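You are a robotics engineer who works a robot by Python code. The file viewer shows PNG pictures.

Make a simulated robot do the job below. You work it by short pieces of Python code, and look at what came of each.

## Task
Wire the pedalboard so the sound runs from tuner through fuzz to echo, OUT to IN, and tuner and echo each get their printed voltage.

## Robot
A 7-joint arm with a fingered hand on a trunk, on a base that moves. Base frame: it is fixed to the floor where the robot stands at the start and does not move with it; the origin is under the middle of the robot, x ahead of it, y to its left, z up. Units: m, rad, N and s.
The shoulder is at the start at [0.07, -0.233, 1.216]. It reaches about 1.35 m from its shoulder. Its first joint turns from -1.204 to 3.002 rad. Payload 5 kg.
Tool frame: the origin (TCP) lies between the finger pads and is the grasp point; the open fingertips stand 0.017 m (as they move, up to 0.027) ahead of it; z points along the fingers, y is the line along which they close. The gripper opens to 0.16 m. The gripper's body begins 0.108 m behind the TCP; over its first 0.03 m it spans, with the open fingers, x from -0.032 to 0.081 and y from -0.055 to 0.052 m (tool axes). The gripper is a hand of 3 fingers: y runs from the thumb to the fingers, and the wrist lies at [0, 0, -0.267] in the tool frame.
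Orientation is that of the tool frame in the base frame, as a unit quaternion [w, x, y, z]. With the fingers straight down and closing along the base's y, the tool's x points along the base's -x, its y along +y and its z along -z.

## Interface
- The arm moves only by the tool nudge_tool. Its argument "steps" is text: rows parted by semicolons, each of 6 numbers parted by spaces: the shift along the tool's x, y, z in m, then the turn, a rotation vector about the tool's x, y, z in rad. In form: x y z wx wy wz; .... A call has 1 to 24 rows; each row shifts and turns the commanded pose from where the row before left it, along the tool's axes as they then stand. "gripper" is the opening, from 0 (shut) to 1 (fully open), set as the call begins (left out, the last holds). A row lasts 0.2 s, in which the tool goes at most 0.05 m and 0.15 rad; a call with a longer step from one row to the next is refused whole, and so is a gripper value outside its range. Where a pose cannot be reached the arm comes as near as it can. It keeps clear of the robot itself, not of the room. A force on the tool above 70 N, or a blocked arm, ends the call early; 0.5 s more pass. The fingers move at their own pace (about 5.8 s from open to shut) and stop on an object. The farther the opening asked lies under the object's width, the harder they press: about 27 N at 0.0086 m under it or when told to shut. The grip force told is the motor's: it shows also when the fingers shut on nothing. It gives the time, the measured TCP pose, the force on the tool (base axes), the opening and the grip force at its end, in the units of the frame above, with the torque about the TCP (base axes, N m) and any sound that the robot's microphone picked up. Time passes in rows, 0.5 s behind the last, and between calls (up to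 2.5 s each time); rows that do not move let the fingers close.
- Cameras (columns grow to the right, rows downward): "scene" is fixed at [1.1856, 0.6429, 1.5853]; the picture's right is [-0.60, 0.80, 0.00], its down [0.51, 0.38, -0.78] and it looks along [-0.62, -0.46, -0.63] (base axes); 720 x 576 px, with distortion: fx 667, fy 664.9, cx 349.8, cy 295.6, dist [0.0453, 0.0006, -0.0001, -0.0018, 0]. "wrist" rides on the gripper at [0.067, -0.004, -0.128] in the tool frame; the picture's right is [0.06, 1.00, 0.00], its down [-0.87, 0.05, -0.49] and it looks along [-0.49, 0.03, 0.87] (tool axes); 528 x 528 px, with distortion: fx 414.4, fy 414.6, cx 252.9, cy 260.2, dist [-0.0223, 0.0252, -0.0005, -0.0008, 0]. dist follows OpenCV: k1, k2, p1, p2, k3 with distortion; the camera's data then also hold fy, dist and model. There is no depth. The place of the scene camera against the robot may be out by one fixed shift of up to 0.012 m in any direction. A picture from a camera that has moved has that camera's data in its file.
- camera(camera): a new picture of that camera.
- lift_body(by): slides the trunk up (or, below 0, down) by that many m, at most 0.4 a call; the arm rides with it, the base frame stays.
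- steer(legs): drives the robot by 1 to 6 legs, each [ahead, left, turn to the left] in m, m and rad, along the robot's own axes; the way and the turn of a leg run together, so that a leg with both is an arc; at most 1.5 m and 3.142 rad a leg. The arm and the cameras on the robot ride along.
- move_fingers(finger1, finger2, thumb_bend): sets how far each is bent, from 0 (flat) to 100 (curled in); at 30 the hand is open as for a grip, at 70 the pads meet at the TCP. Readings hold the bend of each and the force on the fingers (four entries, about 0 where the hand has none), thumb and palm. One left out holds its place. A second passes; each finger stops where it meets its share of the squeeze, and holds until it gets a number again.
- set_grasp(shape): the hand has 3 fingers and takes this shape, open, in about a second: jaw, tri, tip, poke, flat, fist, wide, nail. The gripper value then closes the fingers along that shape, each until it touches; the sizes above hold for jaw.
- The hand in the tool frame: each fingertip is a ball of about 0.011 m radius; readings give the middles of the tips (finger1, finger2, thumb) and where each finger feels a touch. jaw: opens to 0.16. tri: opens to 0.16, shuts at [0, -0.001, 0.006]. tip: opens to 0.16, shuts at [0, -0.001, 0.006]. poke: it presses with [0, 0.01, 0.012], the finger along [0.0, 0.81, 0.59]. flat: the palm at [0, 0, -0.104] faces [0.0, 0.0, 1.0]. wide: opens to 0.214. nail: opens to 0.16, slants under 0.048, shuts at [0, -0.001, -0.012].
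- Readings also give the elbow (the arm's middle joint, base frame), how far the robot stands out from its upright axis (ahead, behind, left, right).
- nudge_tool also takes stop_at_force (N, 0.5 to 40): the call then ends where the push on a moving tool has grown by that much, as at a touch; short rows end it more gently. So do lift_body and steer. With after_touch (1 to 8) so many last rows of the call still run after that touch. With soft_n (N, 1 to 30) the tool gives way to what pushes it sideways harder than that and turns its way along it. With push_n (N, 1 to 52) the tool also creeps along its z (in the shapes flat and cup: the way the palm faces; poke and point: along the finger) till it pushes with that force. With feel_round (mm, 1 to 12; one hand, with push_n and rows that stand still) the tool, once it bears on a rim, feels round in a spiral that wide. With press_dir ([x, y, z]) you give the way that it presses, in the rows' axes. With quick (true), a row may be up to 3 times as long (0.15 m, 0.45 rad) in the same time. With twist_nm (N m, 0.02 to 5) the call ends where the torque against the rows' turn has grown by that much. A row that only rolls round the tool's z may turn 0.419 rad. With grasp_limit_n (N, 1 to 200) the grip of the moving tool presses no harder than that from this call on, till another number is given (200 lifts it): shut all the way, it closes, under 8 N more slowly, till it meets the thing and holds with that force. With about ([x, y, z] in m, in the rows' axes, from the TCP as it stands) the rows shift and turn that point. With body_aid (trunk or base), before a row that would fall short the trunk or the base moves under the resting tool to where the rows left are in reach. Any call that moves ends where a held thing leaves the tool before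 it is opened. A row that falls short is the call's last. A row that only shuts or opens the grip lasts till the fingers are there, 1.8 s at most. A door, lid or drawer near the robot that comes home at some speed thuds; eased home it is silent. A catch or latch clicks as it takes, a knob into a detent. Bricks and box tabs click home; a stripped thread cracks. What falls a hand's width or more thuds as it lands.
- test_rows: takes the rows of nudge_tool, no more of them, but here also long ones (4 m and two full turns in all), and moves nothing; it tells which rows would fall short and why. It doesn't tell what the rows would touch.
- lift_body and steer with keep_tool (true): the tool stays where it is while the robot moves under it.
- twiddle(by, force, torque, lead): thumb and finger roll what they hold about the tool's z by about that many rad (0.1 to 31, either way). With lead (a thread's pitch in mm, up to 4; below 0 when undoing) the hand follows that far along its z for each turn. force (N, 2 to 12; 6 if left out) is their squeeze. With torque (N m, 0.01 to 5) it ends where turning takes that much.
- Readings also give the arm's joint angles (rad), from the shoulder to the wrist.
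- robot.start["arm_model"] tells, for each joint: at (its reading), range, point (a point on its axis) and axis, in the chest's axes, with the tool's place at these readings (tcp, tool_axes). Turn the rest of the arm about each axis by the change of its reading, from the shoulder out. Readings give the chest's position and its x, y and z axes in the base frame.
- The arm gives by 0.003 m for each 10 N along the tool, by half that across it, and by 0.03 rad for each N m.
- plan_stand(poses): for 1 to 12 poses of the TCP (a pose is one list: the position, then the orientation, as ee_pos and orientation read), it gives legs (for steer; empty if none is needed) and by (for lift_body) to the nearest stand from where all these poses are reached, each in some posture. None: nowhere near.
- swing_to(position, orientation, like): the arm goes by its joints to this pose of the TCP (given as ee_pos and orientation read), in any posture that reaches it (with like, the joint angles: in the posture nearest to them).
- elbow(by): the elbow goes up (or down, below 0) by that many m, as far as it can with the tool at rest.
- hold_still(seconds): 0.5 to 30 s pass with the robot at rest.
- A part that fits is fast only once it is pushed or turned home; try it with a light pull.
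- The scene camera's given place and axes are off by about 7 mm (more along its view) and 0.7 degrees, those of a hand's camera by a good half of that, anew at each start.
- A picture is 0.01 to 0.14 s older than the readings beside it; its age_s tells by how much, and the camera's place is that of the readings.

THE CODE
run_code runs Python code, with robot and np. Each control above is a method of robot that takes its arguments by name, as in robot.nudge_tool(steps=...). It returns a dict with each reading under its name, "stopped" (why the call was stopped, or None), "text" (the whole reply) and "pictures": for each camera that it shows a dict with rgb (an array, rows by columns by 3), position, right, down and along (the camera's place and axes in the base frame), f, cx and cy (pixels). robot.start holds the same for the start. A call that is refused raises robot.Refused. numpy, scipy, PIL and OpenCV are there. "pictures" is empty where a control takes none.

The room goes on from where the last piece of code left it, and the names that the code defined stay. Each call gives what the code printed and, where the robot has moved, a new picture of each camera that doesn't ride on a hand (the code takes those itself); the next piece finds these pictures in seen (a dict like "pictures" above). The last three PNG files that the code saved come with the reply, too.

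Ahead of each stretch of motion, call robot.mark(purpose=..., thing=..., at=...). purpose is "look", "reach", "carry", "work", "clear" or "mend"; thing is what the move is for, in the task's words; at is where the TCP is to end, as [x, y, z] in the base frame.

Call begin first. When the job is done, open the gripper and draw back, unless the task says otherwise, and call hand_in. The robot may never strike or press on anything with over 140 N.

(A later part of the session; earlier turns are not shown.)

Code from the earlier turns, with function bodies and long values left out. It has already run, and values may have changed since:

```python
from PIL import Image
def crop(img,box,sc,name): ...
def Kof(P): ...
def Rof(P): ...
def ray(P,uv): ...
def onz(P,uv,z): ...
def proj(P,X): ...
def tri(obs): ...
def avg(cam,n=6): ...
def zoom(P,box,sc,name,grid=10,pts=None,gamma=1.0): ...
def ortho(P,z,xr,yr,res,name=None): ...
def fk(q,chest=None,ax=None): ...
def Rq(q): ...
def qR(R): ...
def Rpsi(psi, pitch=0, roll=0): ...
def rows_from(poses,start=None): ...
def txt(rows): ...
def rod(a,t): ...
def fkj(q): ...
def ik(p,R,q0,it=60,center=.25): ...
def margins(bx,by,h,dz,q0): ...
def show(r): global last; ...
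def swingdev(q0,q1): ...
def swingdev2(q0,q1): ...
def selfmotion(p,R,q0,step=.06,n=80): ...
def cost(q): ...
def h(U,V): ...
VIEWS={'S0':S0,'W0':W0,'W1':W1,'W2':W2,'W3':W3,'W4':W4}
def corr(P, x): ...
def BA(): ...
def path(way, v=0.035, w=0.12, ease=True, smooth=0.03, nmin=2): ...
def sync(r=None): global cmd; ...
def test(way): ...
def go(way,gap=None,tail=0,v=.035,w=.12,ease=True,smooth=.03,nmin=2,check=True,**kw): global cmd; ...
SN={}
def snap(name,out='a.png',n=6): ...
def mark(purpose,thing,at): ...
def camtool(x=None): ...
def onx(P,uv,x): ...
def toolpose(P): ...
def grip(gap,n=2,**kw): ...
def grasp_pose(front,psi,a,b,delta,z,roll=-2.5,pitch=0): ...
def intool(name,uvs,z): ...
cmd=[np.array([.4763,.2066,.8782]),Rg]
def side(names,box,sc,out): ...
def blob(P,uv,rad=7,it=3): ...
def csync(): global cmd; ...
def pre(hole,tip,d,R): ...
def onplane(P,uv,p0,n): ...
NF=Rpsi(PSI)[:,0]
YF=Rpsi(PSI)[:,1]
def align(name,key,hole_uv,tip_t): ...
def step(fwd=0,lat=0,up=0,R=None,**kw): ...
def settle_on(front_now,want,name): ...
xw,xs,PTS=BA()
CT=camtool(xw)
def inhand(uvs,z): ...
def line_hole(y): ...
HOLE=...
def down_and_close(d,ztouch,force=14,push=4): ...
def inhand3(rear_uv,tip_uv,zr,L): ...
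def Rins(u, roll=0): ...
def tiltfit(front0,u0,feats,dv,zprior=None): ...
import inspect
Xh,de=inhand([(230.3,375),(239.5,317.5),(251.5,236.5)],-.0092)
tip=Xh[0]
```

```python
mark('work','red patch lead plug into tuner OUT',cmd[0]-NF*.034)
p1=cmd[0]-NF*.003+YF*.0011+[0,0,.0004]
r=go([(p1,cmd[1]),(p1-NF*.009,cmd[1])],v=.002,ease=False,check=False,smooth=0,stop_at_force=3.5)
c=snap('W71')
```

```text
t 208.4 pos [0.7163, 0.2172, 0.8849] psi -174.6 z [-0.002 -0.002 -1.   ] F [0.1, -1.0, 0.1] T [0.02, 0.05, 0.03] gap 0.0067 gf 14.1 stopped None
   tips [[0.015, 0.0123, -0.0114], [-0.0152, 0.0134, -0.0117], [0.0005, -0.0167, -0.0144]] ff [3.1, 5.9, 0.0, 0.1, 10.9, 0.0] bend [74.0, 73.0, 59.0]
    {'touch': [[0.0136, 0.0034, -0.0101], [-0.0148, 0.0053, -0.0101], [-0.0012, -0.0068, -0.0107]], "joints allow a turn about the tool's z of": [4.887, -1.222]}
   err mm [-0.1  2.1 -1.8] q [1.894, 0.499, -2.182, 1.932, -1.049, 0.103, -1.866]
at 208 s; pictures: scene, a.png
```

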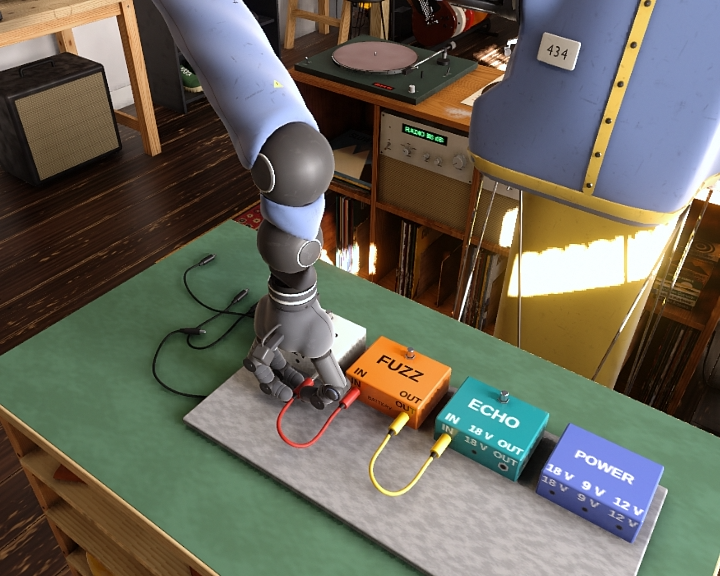

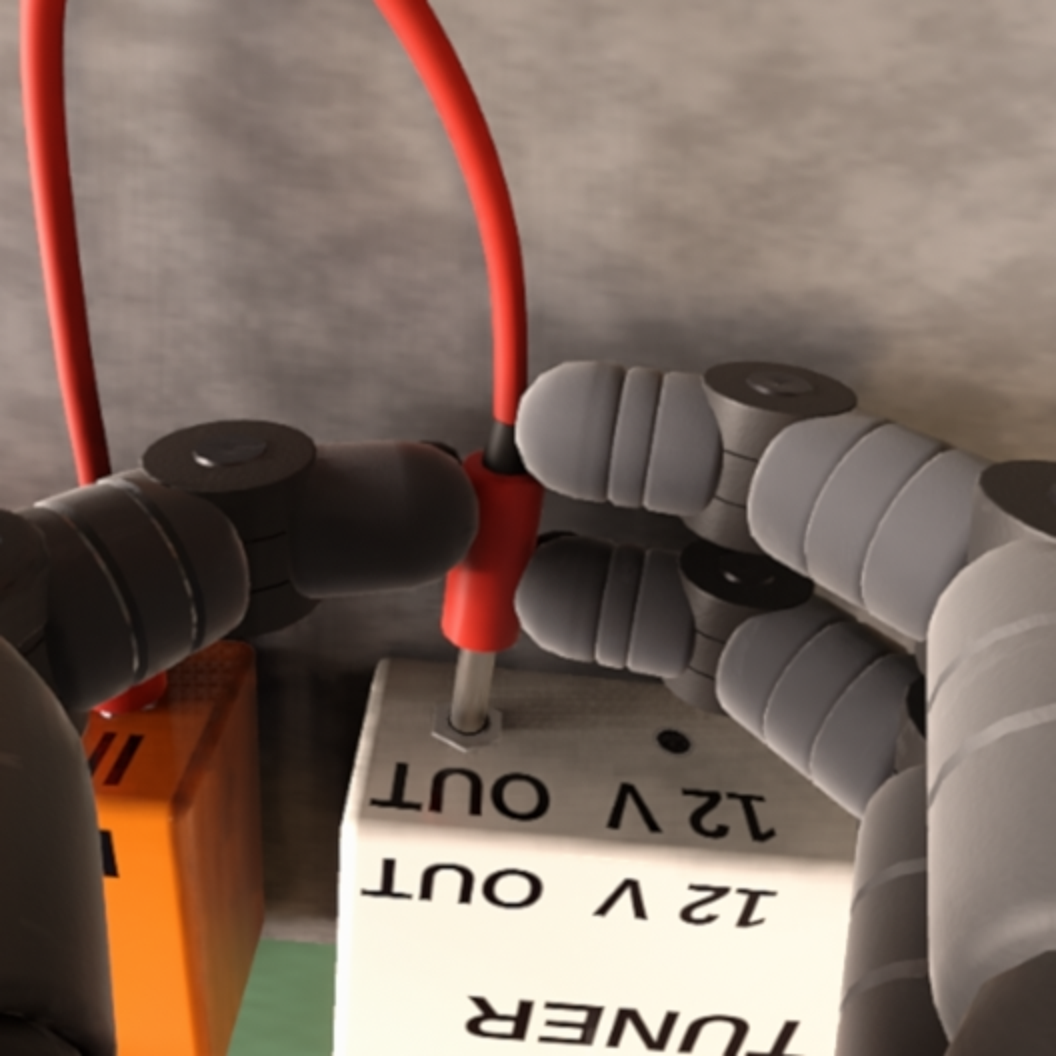

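```python
r=step(.0275,stop_at_force=20,grasp_limit_n=22,tail=1)
c=snap('W72')
```

```text
t 211.6 pos [0.6929, 0.2154, 0.8857] psi -174.7 z [ 0.    -0.002 -1.   ] F [14.1, 0.9, 0.2] T [-0.03, 0.11, -0.05] gap 0.0046 gf 21.9 stopped None
   tips [[0.0153, 0.0106, -0.0125], [-0.0152, 0.0134, -0.0117], [0.0008, -0.0151, -0.0138]] ff [7.4, 8.7, 0.0, 0.1, 18.5, 0.1] bend [74.0, 73.0, 59.0]
    {'touch': [[0.015, 0.0027, -0.0086], [-0.0147, 0.0053, -0.0094], [-0.0014, -0.0067, -0.0102]], "joints allow a turn about the tool's z of": [4.887, -1.222], 'heard': 'snap'}
   err mm [ 4.   1.1 -1. ] q [1.897, 0.517, -2.173, 1.991, -1.056, 0.075, -1.826]
at 212 s; pictures: scene, a.png
```

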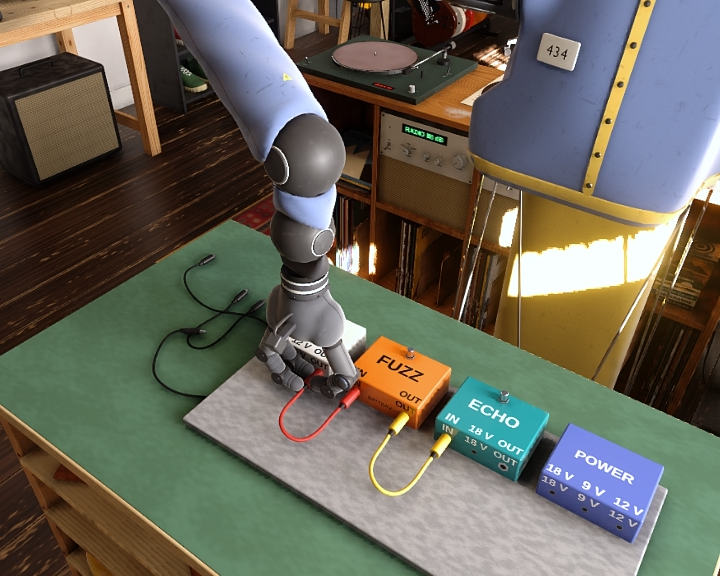

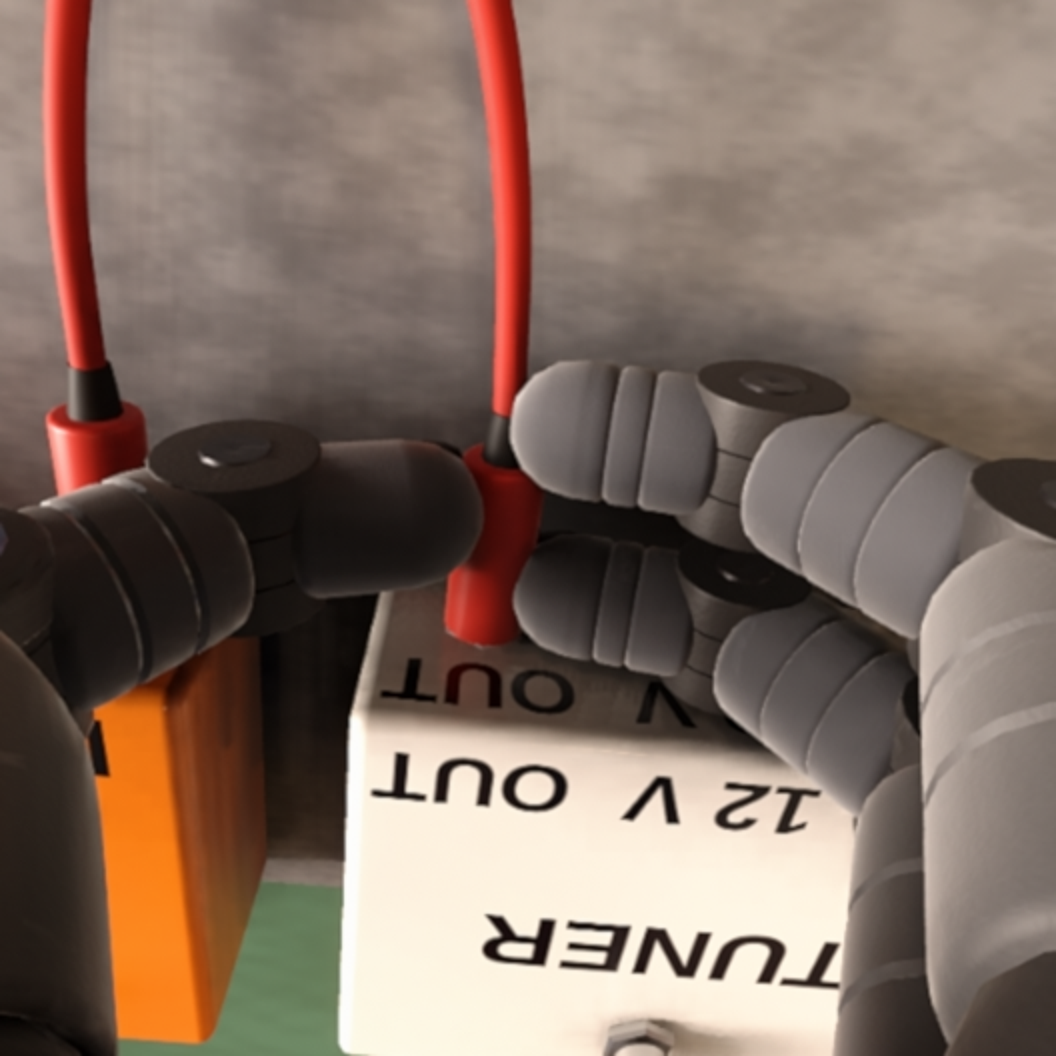

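```python
mark('work','light pull on red plug in tuner OUT',cmd[0]+NF*.0068)
r=step(-.0068,tail=2)
c=snap('W73')
Image.fromarray(SN['W73']['rgb']).crop((120,230,330,420)).resize((1260,1140),Image.BICUBIC).save('b.png')
```

```text
t 212.9 pos [0.693, 0.215, 0.8855] psi -174.6 z [ 0.    -0.002 -1.   ] F [-5.3, 2.5, 2.6] T [-0.03, -0.08, -0.05] gap 0.0046 gf 21.9 stopped None
   tips [[0.0153, 0.0106, -0.0125], [-0.0152, 0.0134, -0.0117], [0.0008, -0.0151, -0.0138]] ff [6.8, 8.8, 0.0, 0.1, 21.4, 0.0] bend [74.0, 73.0, 59.0]
    {'mean force': [-4.17, 3.13, 2.43], 'touch': [[0.0133, 0.003, -0.009], [-0.0149, 0.005, -0.0104], [-0.0007, -0.0062, -0.0105]], "joints allow a turn about the tool's z of": [4.887, -1.222]}
   err mm [-2.7  0.5 -1.2] q [1.902, 0.511, -2.183, 1.984, -1.047, 0.082, -1.831]
at 213 s; pictures: scene, a.png, b.png
```

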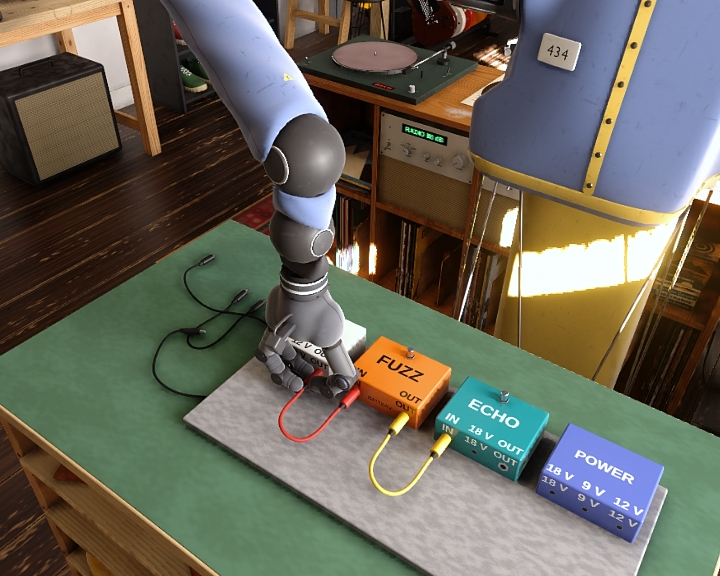

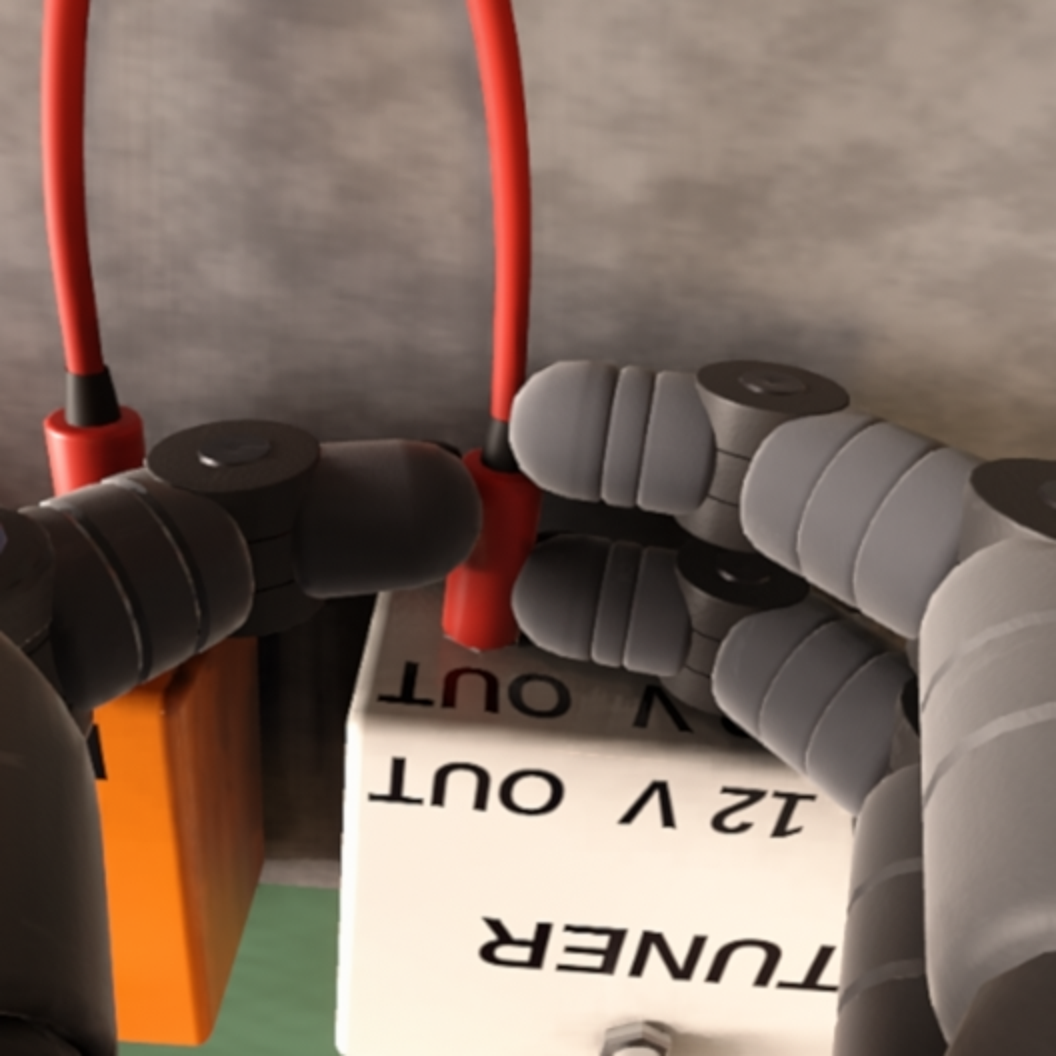

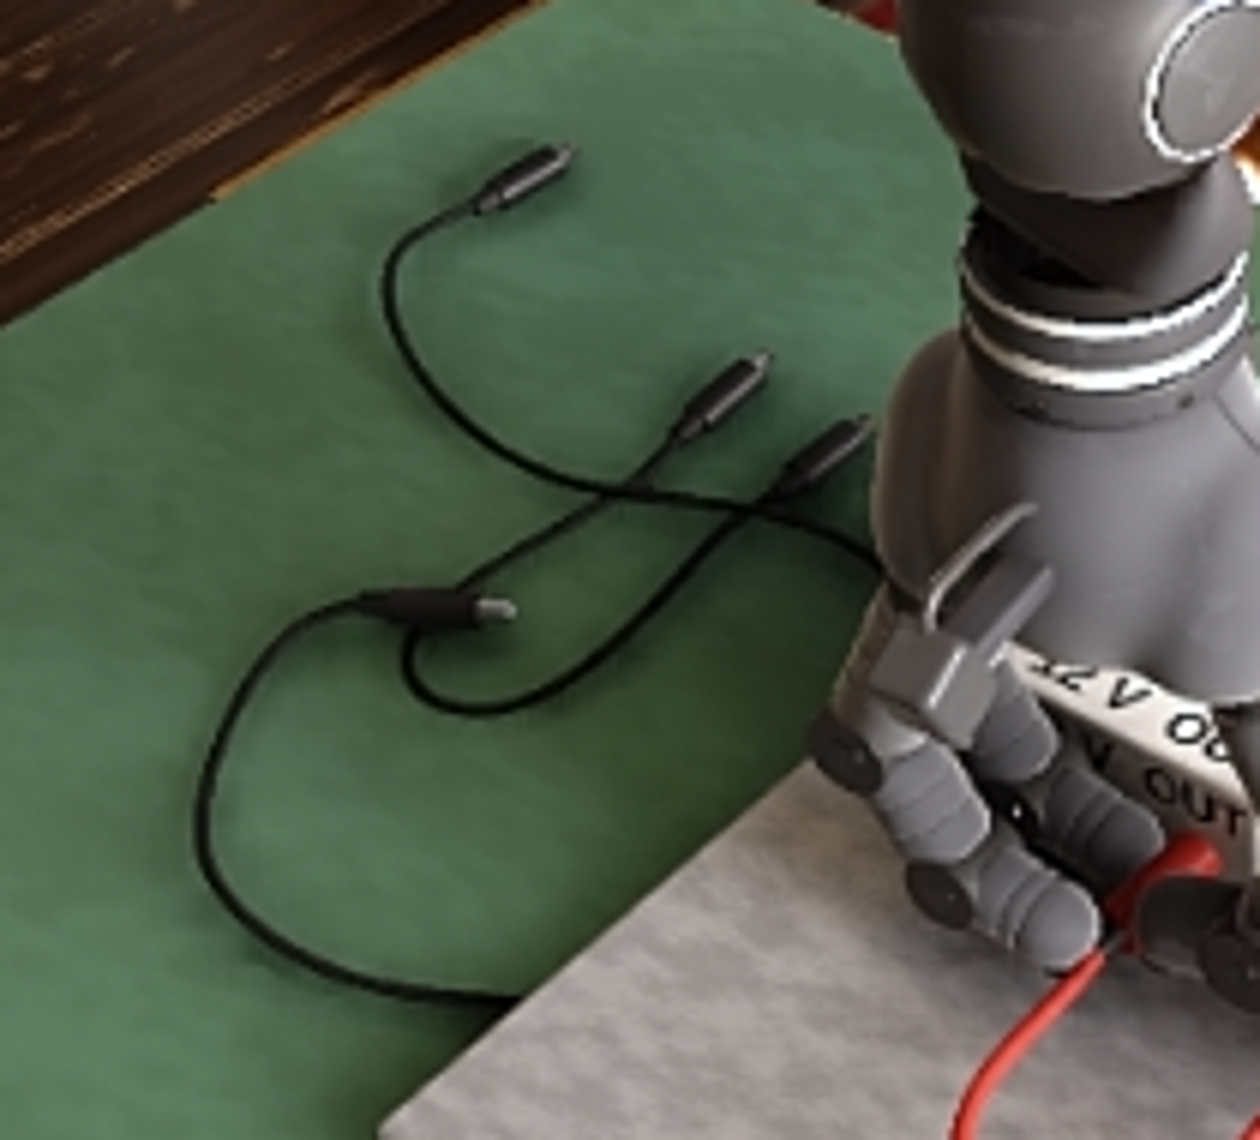

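```python
S=corr(SN['W73'],xs)
def s6(U,V,ox=120,oy=230,sc=6): return (ox+(U+.5)/sc-.5,oy+(V+.5)/sc-.5)
for nm,pts in dict(S1=[(770,355),(757,368),(697,421),(675,440)],S2=[(873,421),(860,430),(795,473),(775,491)],L1=[(575,149),(558,157),(495,197),(474,209)],L2=[(516,609),(477,609),(392,606),(360,603)]).items():
    X=np.array([onz(S,s6(*p),.865) for p in pts]);d=X[0]-X[2]
    print(nm,X[:,:2].round(4).tolist(),'hd %.1f'%(np.degrees(np.arctan2(d[1],d[0]))%360),(np.linalg.norm(np.diff(X,axis=0),axis=1)*1e3).round(1))
for p in [(400,245),(388,300),(420,380),(500,452),(630,492),(750,509),(875,565)]:
    print(onz(S,s6(*p),.863).round(3))
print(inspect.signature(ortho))
```

```text
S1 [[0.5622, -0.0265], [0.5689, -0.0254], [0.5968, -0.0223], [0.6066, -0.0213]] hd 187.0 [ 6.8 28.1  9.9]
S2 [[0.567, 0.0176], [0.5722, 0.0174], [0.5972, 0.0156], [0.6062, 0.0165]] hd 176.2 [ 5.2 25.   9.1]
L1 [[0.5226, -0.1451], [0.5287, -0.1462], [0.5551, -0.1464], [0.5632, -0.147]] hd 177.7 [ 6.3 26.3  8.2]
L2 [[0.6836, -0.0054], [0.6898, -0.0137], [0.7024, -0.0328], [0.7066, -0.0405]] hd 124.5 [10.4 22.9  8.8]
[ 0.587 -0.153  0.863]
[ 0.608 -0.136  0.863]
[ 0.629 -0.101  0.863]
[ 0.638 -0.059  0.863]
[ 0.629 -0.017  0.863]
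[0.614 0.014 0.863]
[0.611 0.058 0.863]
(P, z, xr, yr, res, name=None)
at 213 s; pictures: none, as the robot has not moved
```

```python
ex=np.array([1.,0,0])
for nm,cen,l,r_,xs_ in [('thumb open',(192,449),(103,455),(279,445),[.010,.011,.012]),('thumb shut',(229,452),(141,458),(316,450),[.010,.011,.012]),('f1 open',(831,391),(752,382),(910,402),[.024,.025,.026]),('f1 shut',(781,386),(704,377),(859,397),[.024,.025,.026])]:
    for x in xs_:
        C=onplane(CT,h(*cen),ex*x,ex);A=onplane(CT,h(*l),ex*x,ex);B=onplane(CT,h(*r_),ex*x,ex)
        print(nm,x,(C*1e3).round(1),'r',round(np.linalg.norm(A-B)*500,1))
```

```text
thumb open 0.01 [ 10.  -45.9 -15.1] r 12.3
thumb open 0.011 [ 11.  -45.1 -17.2] r 12.1
thumb open 0.012 [ 12.  -44.3 -19.2] r 11.8
thumb shut 0.01 [ 10.  -40.3 -15.5] r 12.3
thumb shut 0.011 [ 11.  -39.6 -17.5] r 12.1
thumb shut 0.012 [ 12.  -38.9 -19.6] r 11.9
f1 open 0.024 [ 24.   46.7 -13.5] r 11.0
f1 open 0.025 [ 25.   45.5 -16.3] r 10.7
f1 open 0.026 [ 26.   44.3 -19.1] r 10.4
f1 shut 0.024 [ 24.   39.6 -12.6] r 10.9
f1 shut 0.025 [ 25.   38.6 -15.5] r 10.6
f1 shut 0.026 [ 26.   37.6 -18.3] r 10.4
at 213 s; pictures: none, as the robot has not moved
```

```python
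pg,Rg=grasp_pose([.570,-.0255],187,.023,-.0005,8,.858,roll=6)
mark('clear','red patch lead plug',cmd[0]+[.005,0,.06])
grip(.018,n=1,grasp_limit_n=10)
way=[(cmd[0]+[.003,0,.035],cmd[1]),(np.array([.69,.15,.965]),cmd[1]),(pg+[.01,.02,.08],Rg),(pg+[0,0,.035],Rg)]
print(test(way))
mark('reach','short power lead plug',pg)
go(way,v=.03,tail=1)
c=snap('W74')
```

```text
t 214.9 pos [0.6925, 0.2161, 0.8857] psi -174.6 z [-0.002 -0.002 -1.   ] F [0.7, 0.3, -0.8] T [0.0, 0.01, 0.02] gap 0.018 gf 0.0 stopped None
   tips [[0.0149, 0.0199, -0.0099], [-0.0152, 0.0206, -0.0121], [-0.0001, -0.0208, -0.0125]] ff [0.0, 0.1, 0.0, 0.1, 0.1, 0.0] bend [71.0, 71.0, 56.0]
    {'mean force': [0.0, 0.13, 0.27], "joints allow a turn about the tool's z of": [4.887, -1.222]}
every row is in reach
t 218.1 pos [0.5922, -0.0223, 0.8903] psi -165.0 z [-0.025  0.101 -0.995] F [-0.2, -1.0, 0.4] T [0.03, 0.0, -0.05] gap 0.0179 gf 0.0 stopped None
   tips [[0.0149, 0.0199, -0.0099], [-0.0152, 0.0206, -0.0121], [-0.0001, -0.0208, -0.0125]] ff [0.0, 0.1, 0.0, 0.1, 0.1, 0.0] bend [71.0, 71.0, 57.0]
    {"joints allow a turn about the tool's z of": [5.411, -0.524]}
   err mm [-0.6 -0.1 -2.7] q [1.939, 1.098, -2.201, 2.162, -1.15, 0.044, -2.398]
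at 218 s; pictures: scene, a.png
```

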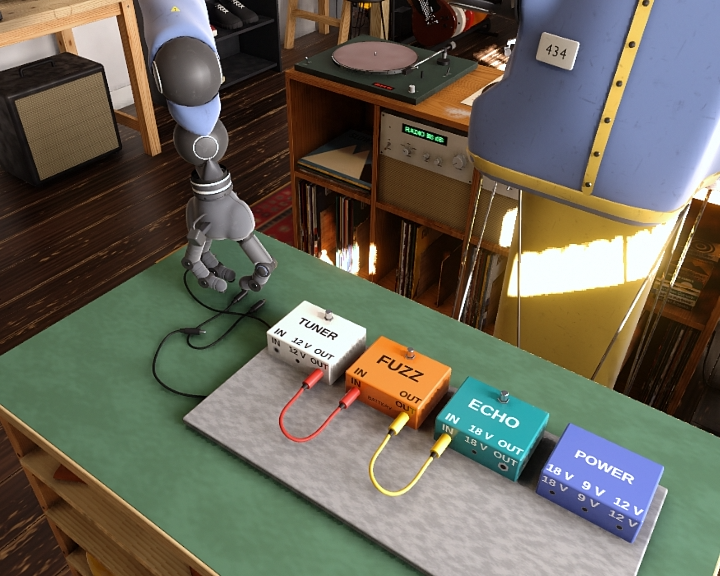

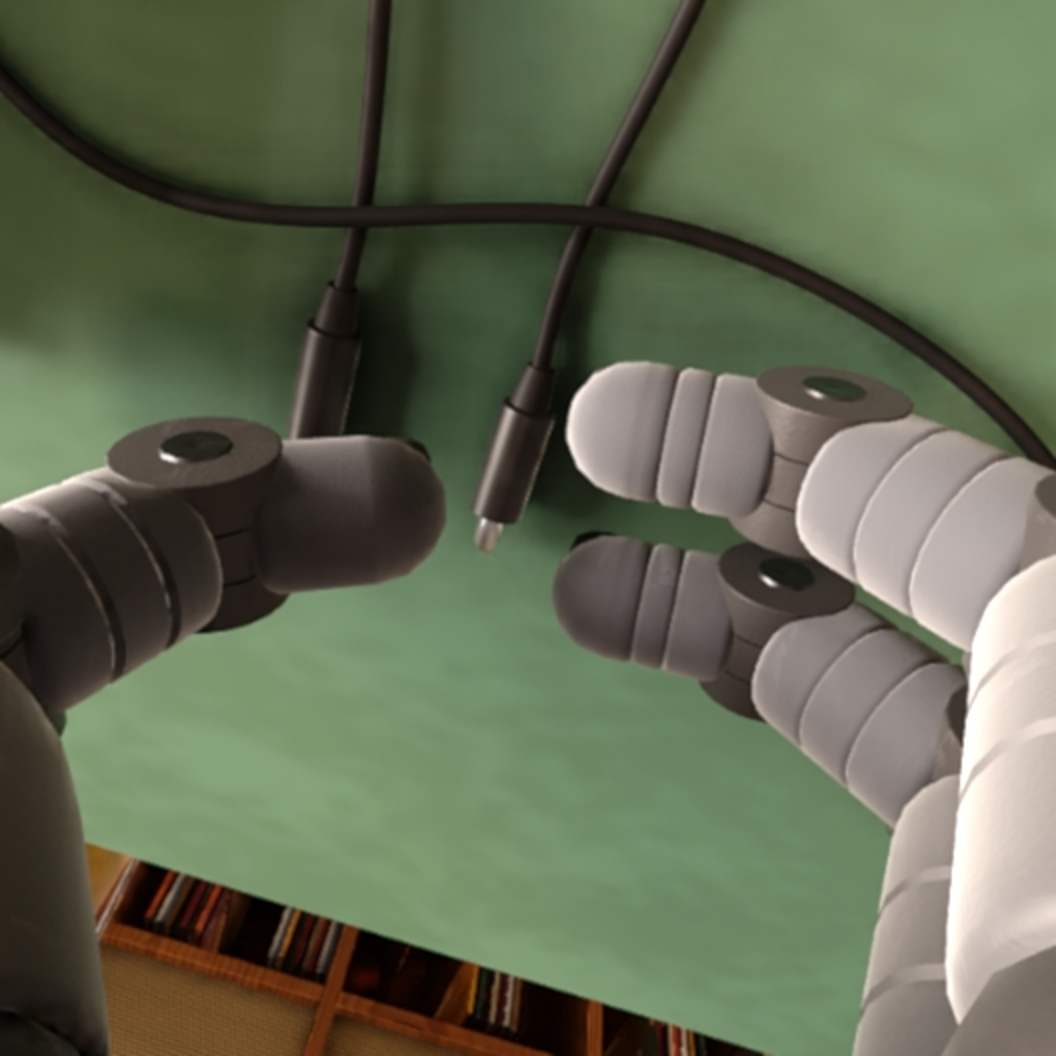

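```python
X=intool('W74',[h(485,546),h(494,514),h(529,408),h(541,366)],.865)
X2=intool('W74',[h(317,434),h(334,328),h(343,285)],.865)
X3=intool('W74',[h(590,215),h(800,277),h(1000,420)],.865)
zoom(VIEWS['W74'],(130,120,300,290),6,'b.png',10,gamma=0.6)
```

```text
[ 0.5633 -0.0254  0.865 ] [-29.2  -2.   25.7]
[ 0.5715 -0.0249  0.865 ] [-21.1  -0.5  25.6]
[ 0.5965 -0.0241  0.865 ] [ 3.3  5.2 25.1]
[ 0.6053 -0.0235  0.865 ] [12.   6.9 24.9]
heading 182.7 len [ 8.2 25.   8.9]
[0.5756 0.0149 0.865 ] [ -6.8 -37.6  29.7]
[0.5986 0.0163 0.865 ] [ 15.7 -33.   29.3]
[0.6072 0.0164 0.865 ] [ 24.1 -30.9  29.1]
heading 182.7 len [23.   8.6]
[ 0.6339 -0.0225  0.865 ] [39.9 13.3 24.3]
[ 0.6364 -0.0606  0.865 ] [32.4 50.5 20.3]
[ 0.6254 -0.1065  0.865 ] [ 9.9 91.8 15.7]
heading 84.2 len [38.2 47.2]
at 218 s; pictures: b.png
```

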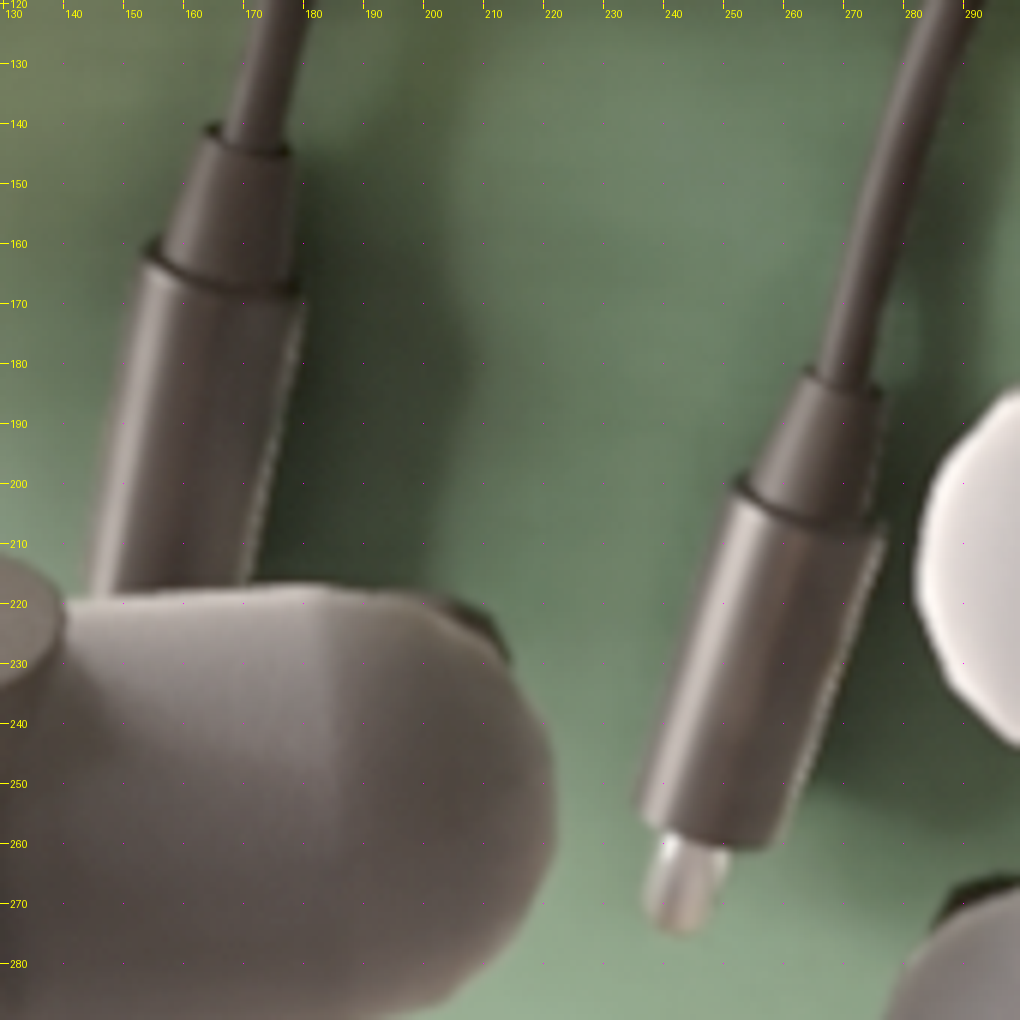

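```python
pg,Rg=grasp_pose([.5718,-.025],182.4,.023,-.0003,8,.8595,roll=6)
go([(pg+[.0004,0,.0095],Rg)],v=.012,tail=1)
c=snap('W75')
Image.fromarray(SN['W75']['rgb']).crop((170,250,300,350)).resize((1170,900),Image.BICUBIC).save('b.png')
```

```text
t 219.7 pos [0.5954, -0.0235, 0.8664] psi -169.4 z [-0.018  0.103 -0.995] F [-0.4, -1.4, -0.6] T [0.0, 0.0, 0.03] gap 0.0179 gf 0.1 stopped None
   tips [[0.0149, 0.0199, -0.0099], [-0.0152, 0.0206, -0.0121], [-0.0001, -0.0208, -0.0125]] ff [0.1, 0.0, 0.1, 0.0, 0.1, 0.0] bend [71.0, 71.0, 57.0]
    {"joints allow a turn about the tool's z of": [5.236, -0.698]}
   err mm [ 0.2  0.2 -2.6] q [1.854, 1.107, -2.145, 2.142, -1.148, 0.0, -2.344]
at 220 s; pictures: scene, a.png, b.png
```

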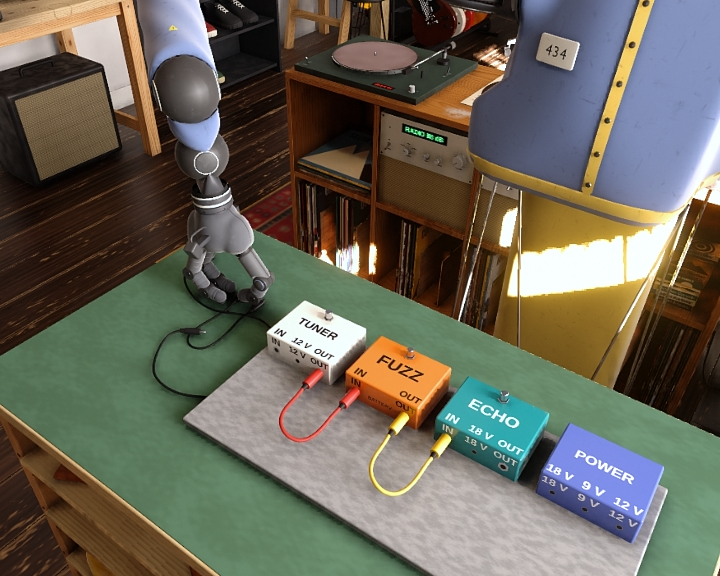

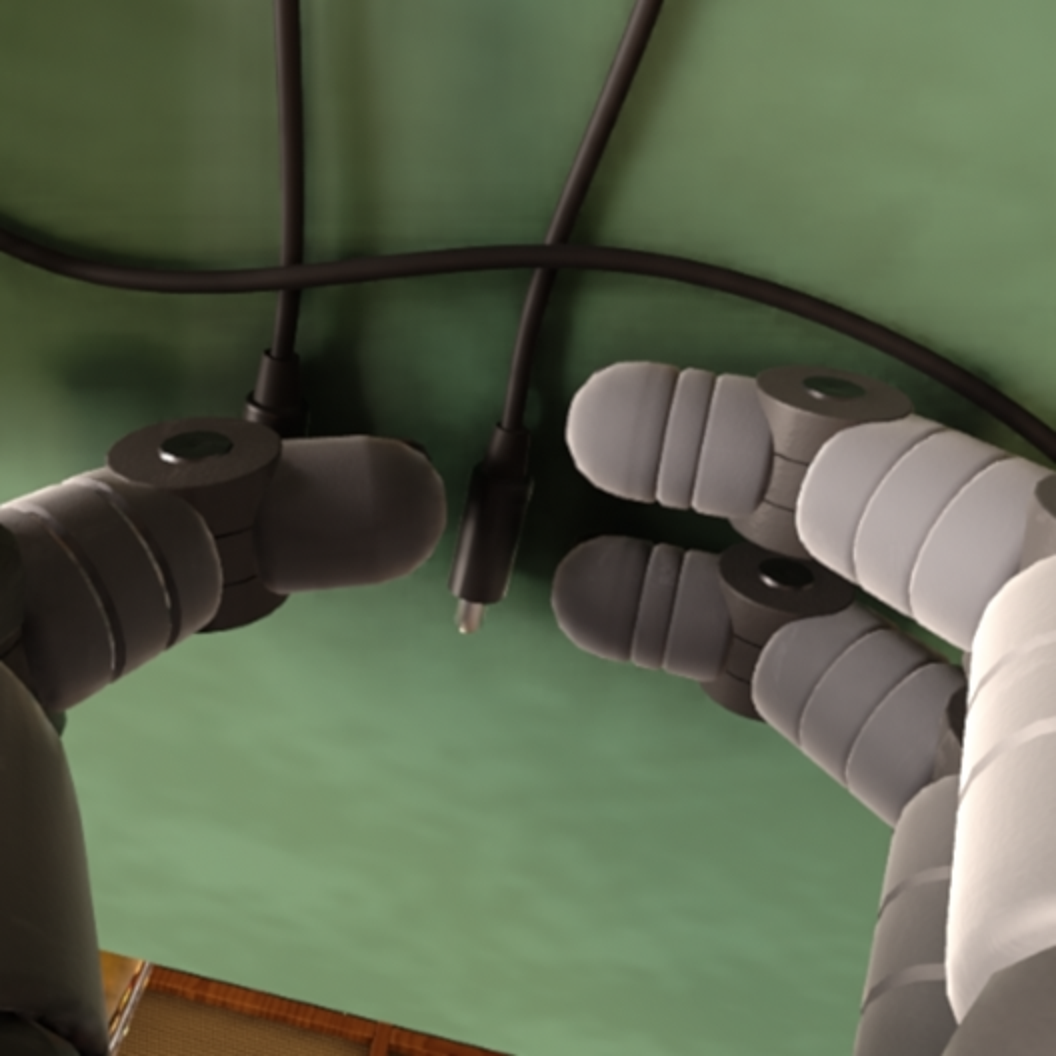

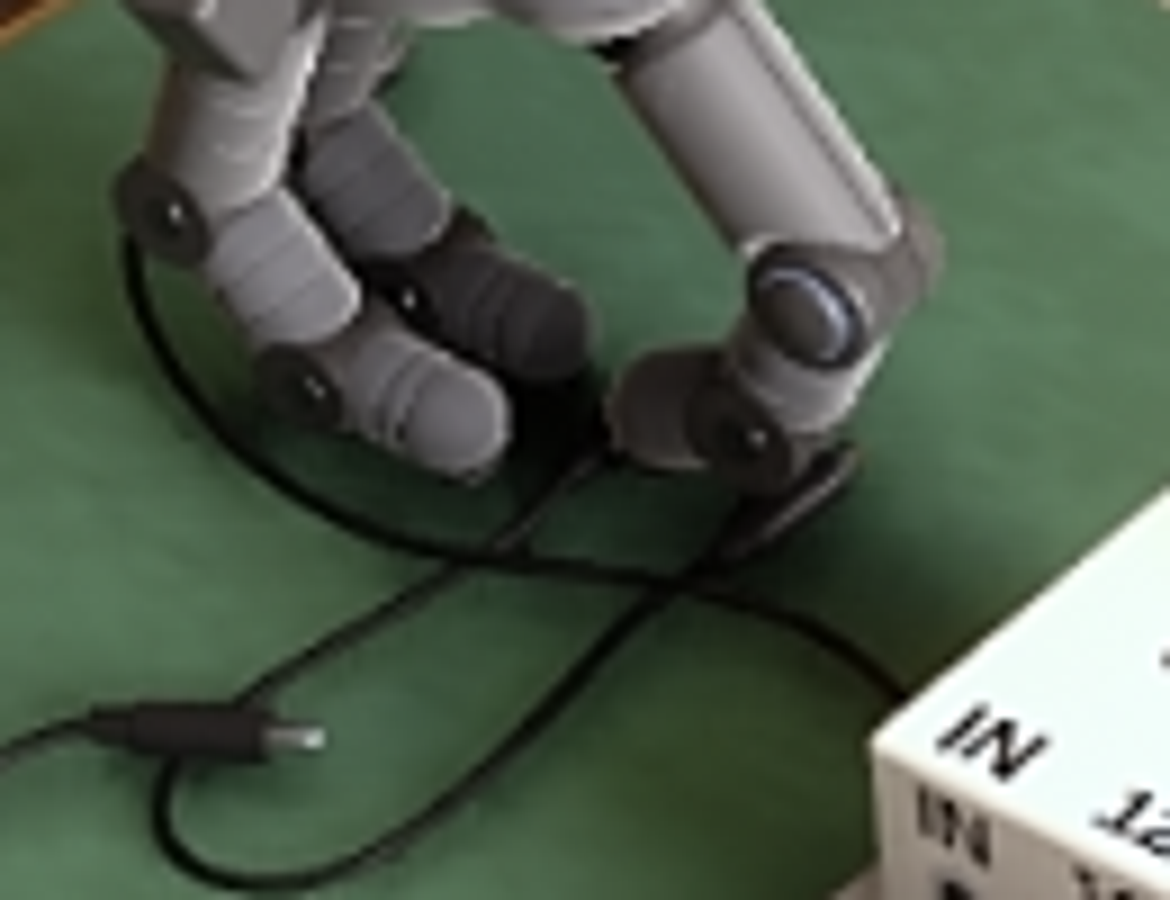

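```python
X=intool('W75',[h(467,629),h(476,592),h(502,473),h(513,427)],.865)
d=settle_on(X[1],[-.023,-.0035],'W75');print(d)
if np.linalg.norm(d)<.003:
    down_and_close(d,.860,force=8,push=3)
    c=snap('W76')
    zoom(VIEWS['W76'],(190,180,320,350),7,'b.png',10,gamma=0.5)
```

```text
[ 0.5618 -0.0254  0.865 ] [-33.9  -4.6   2.4]
[ 0.5708 -0.0252  0.865 ] [-25.   -3.2   2.3]
[ 0.5964 -0.024   0.865 ] [0.3 0.4 2. ]
[ 0.6052 -0.0238  0.865 ] [9.1 1.8 1.9]
heading 182.2 len [ 9.  25.6  8.8]
[-0.0019 -0.0007 -0.    ]
t 221.3 pos [0.593, -0.0237, 0.8609] psi -169.4 z [-0.018  0.103 -0.995] F [0.3, 0.4, 1.7] T [-0.03, -0.03, 0.01] gap 0.018 gf 0.2 stopped stopped in row 6: the force on the tool changed by as much as was asked; the commanded pose now lies on the row's line, as far along as the tool got
   tips [[0.0158, 0.0186, -0.0123], [-0.0152, 0.0206, -0.0121], [-0.0001, -0.0208, -0.0125]] ff [1.1, 0.2, 0.0, 0.0, 0.1, 0.0] bend [71.0, 71.0, 57.0]
    {'touch': [[0.0145, 0.0198, -0.0008], None, None], "joints allow a turn about the tool's z of": [5.236, -0.698], 'stopped in row 6': "the force on the tool changed by as much as was asked; the commanded pose now lies on the row's line, as far along as the tool got"}
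t 223.8 pos [0.5928, -0.0239, 0.8585] psi -169.4 z [-0.018  0.103 -0.995] F [-0.5, -0.4, 4.4] T [0.01, 0.01, -0.02] gap 0.0017 gf 5.4 stopped None
   tips [[0.0145, 0.0098, -0.0122], [-0.015, 0.0102, -0.0119], [0.0, -0.014, -0.0131]] ff [3.1, 3.6, 0.0, 0.0, 6.7, 0.0] bend [75.0, 74.0, 60.0]
    {'mean force': [-0.03, -0.13, 3.3], 'touch': [[0.01, 0.0025, -0.0067], [-0.013, 0.0021, -0.008], [-0.0003, -0.0058, -0.0084]], "joints allow a turn about the tool's z of": [5.236, -0.698]}
at 224 s; pictures: scene, a.png, b.png
```

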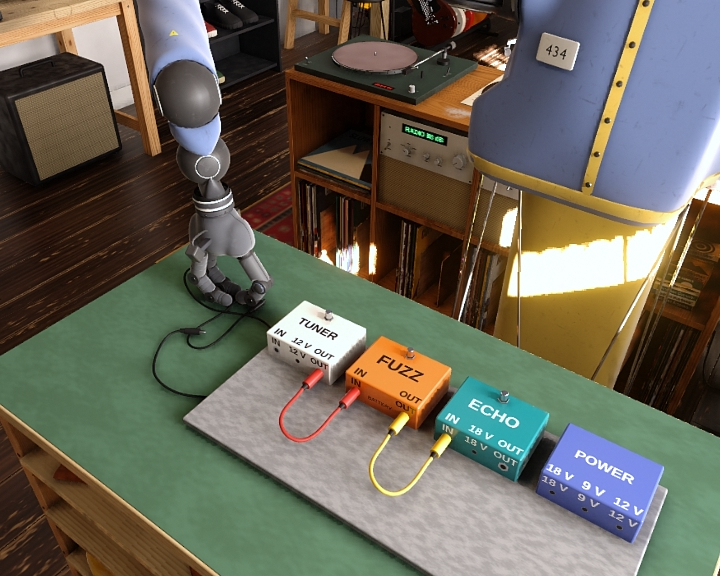

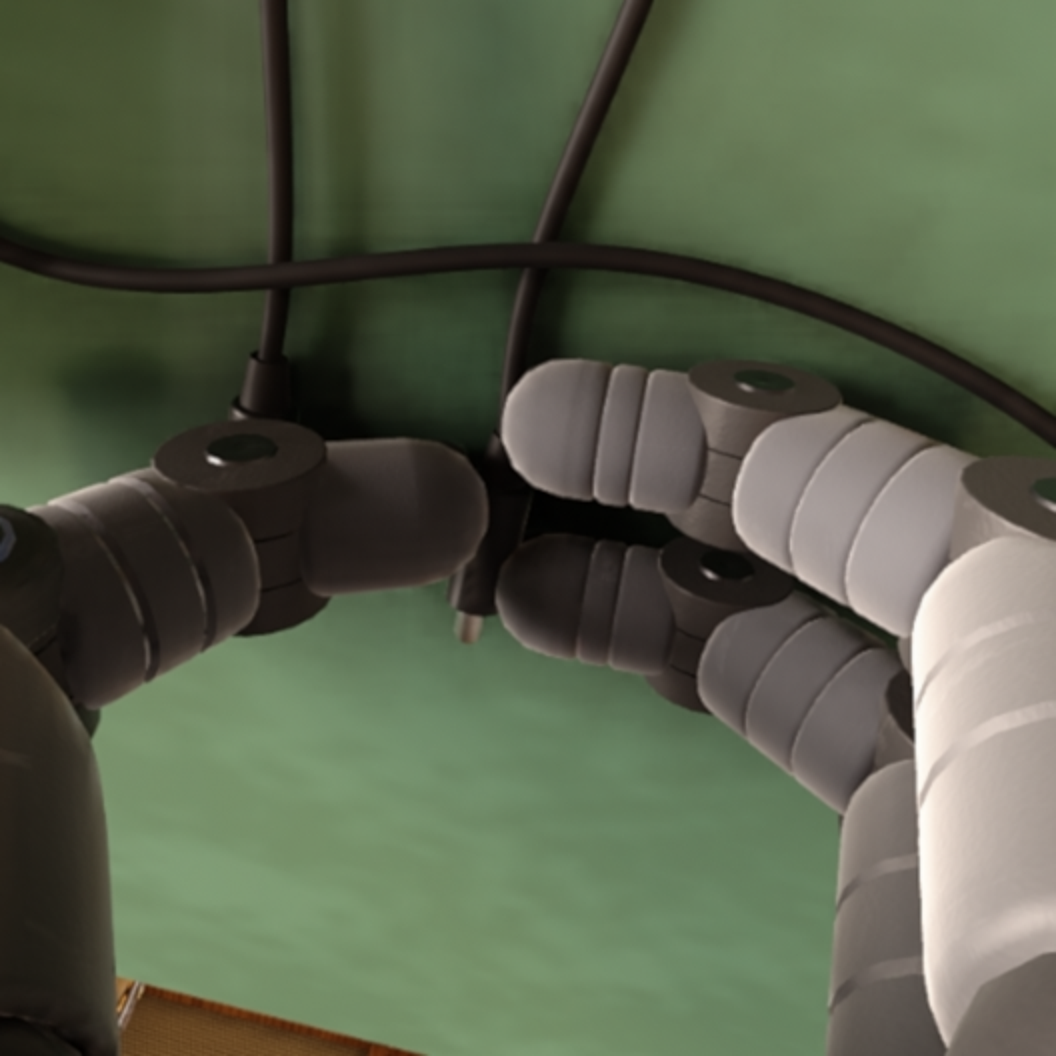

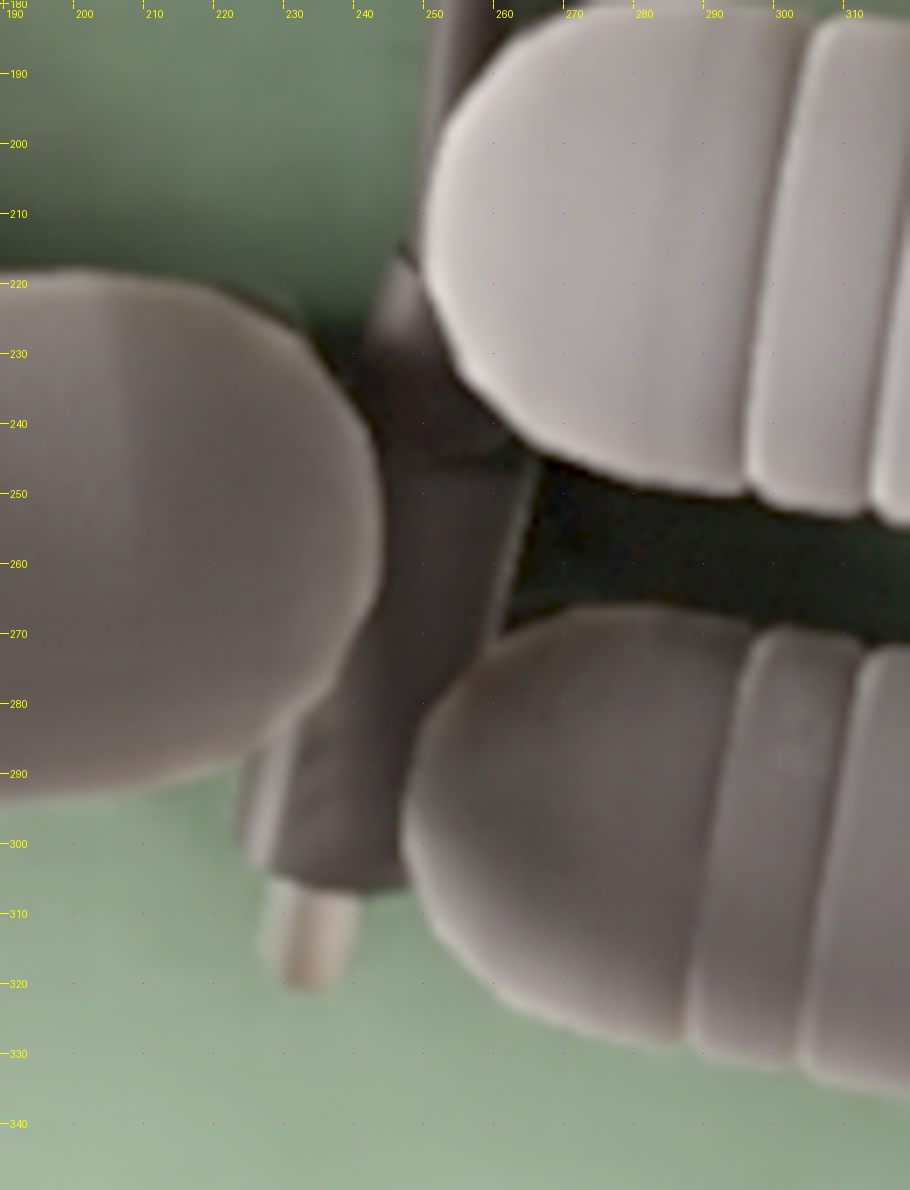

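```python
Xh,de=inhand([(233.2,319.3),(236.5,302.5),(250,244)],-.006)
mark('carry','short power lead plug, out from under the long lead',[.50,-.02,.93])
r=go([(cmd[0]+[0,0,.006],cmd[1]),(cmd[0]+[-.008,0,.013],cmd[1])],v=.004,tail=1,ease=False,grasp_limit_n=12)
c=snap('W77')
zoom(VIEWS['W77'],(190,180,320,350),7,'b.png',10,gamma=0.5)
```

```text
[[-29.8, -4.4, -6.0], [-22.2, -3.4, -6.0], [1.4, 0.1, -6.0]] len [ 7.6 23.9] delta 8.2
t 225.1 pos [0.5864, -0.0242, 0.8717] psi -169.4 z [-0.018  0.103 -0.995] F [-0.1, -0.1, -0.5] T [0.03, -0.02, 0.03] gap 0.0007 gf 12.3 stopped None
   tips [[0.0151, 0.0103, -0.0112], [-0.015, 0.0102, -0.0119], [0.0, -0.014, -0.0131]] ff [4.4, 5.0, 0.0, 0.1, 9.2, 0.0] bend [74.0, 74.0, 60.0]
    {'touch': [[0.0096, 0.0027, -0.0041], [-0.0137, 0.0027, -0.0063], [-0.0031, -0.0053, -0.006]], "joints allow a turn about the tool's z of": [5.236, -0.698]}
   err mm [ 2.  -0.4 -0.9] q [1.857, 1.124, -2.136, 2.166, -1.162, -0.005, -2.337]
at 225 s; pictures: scene, a.png, b.png
```

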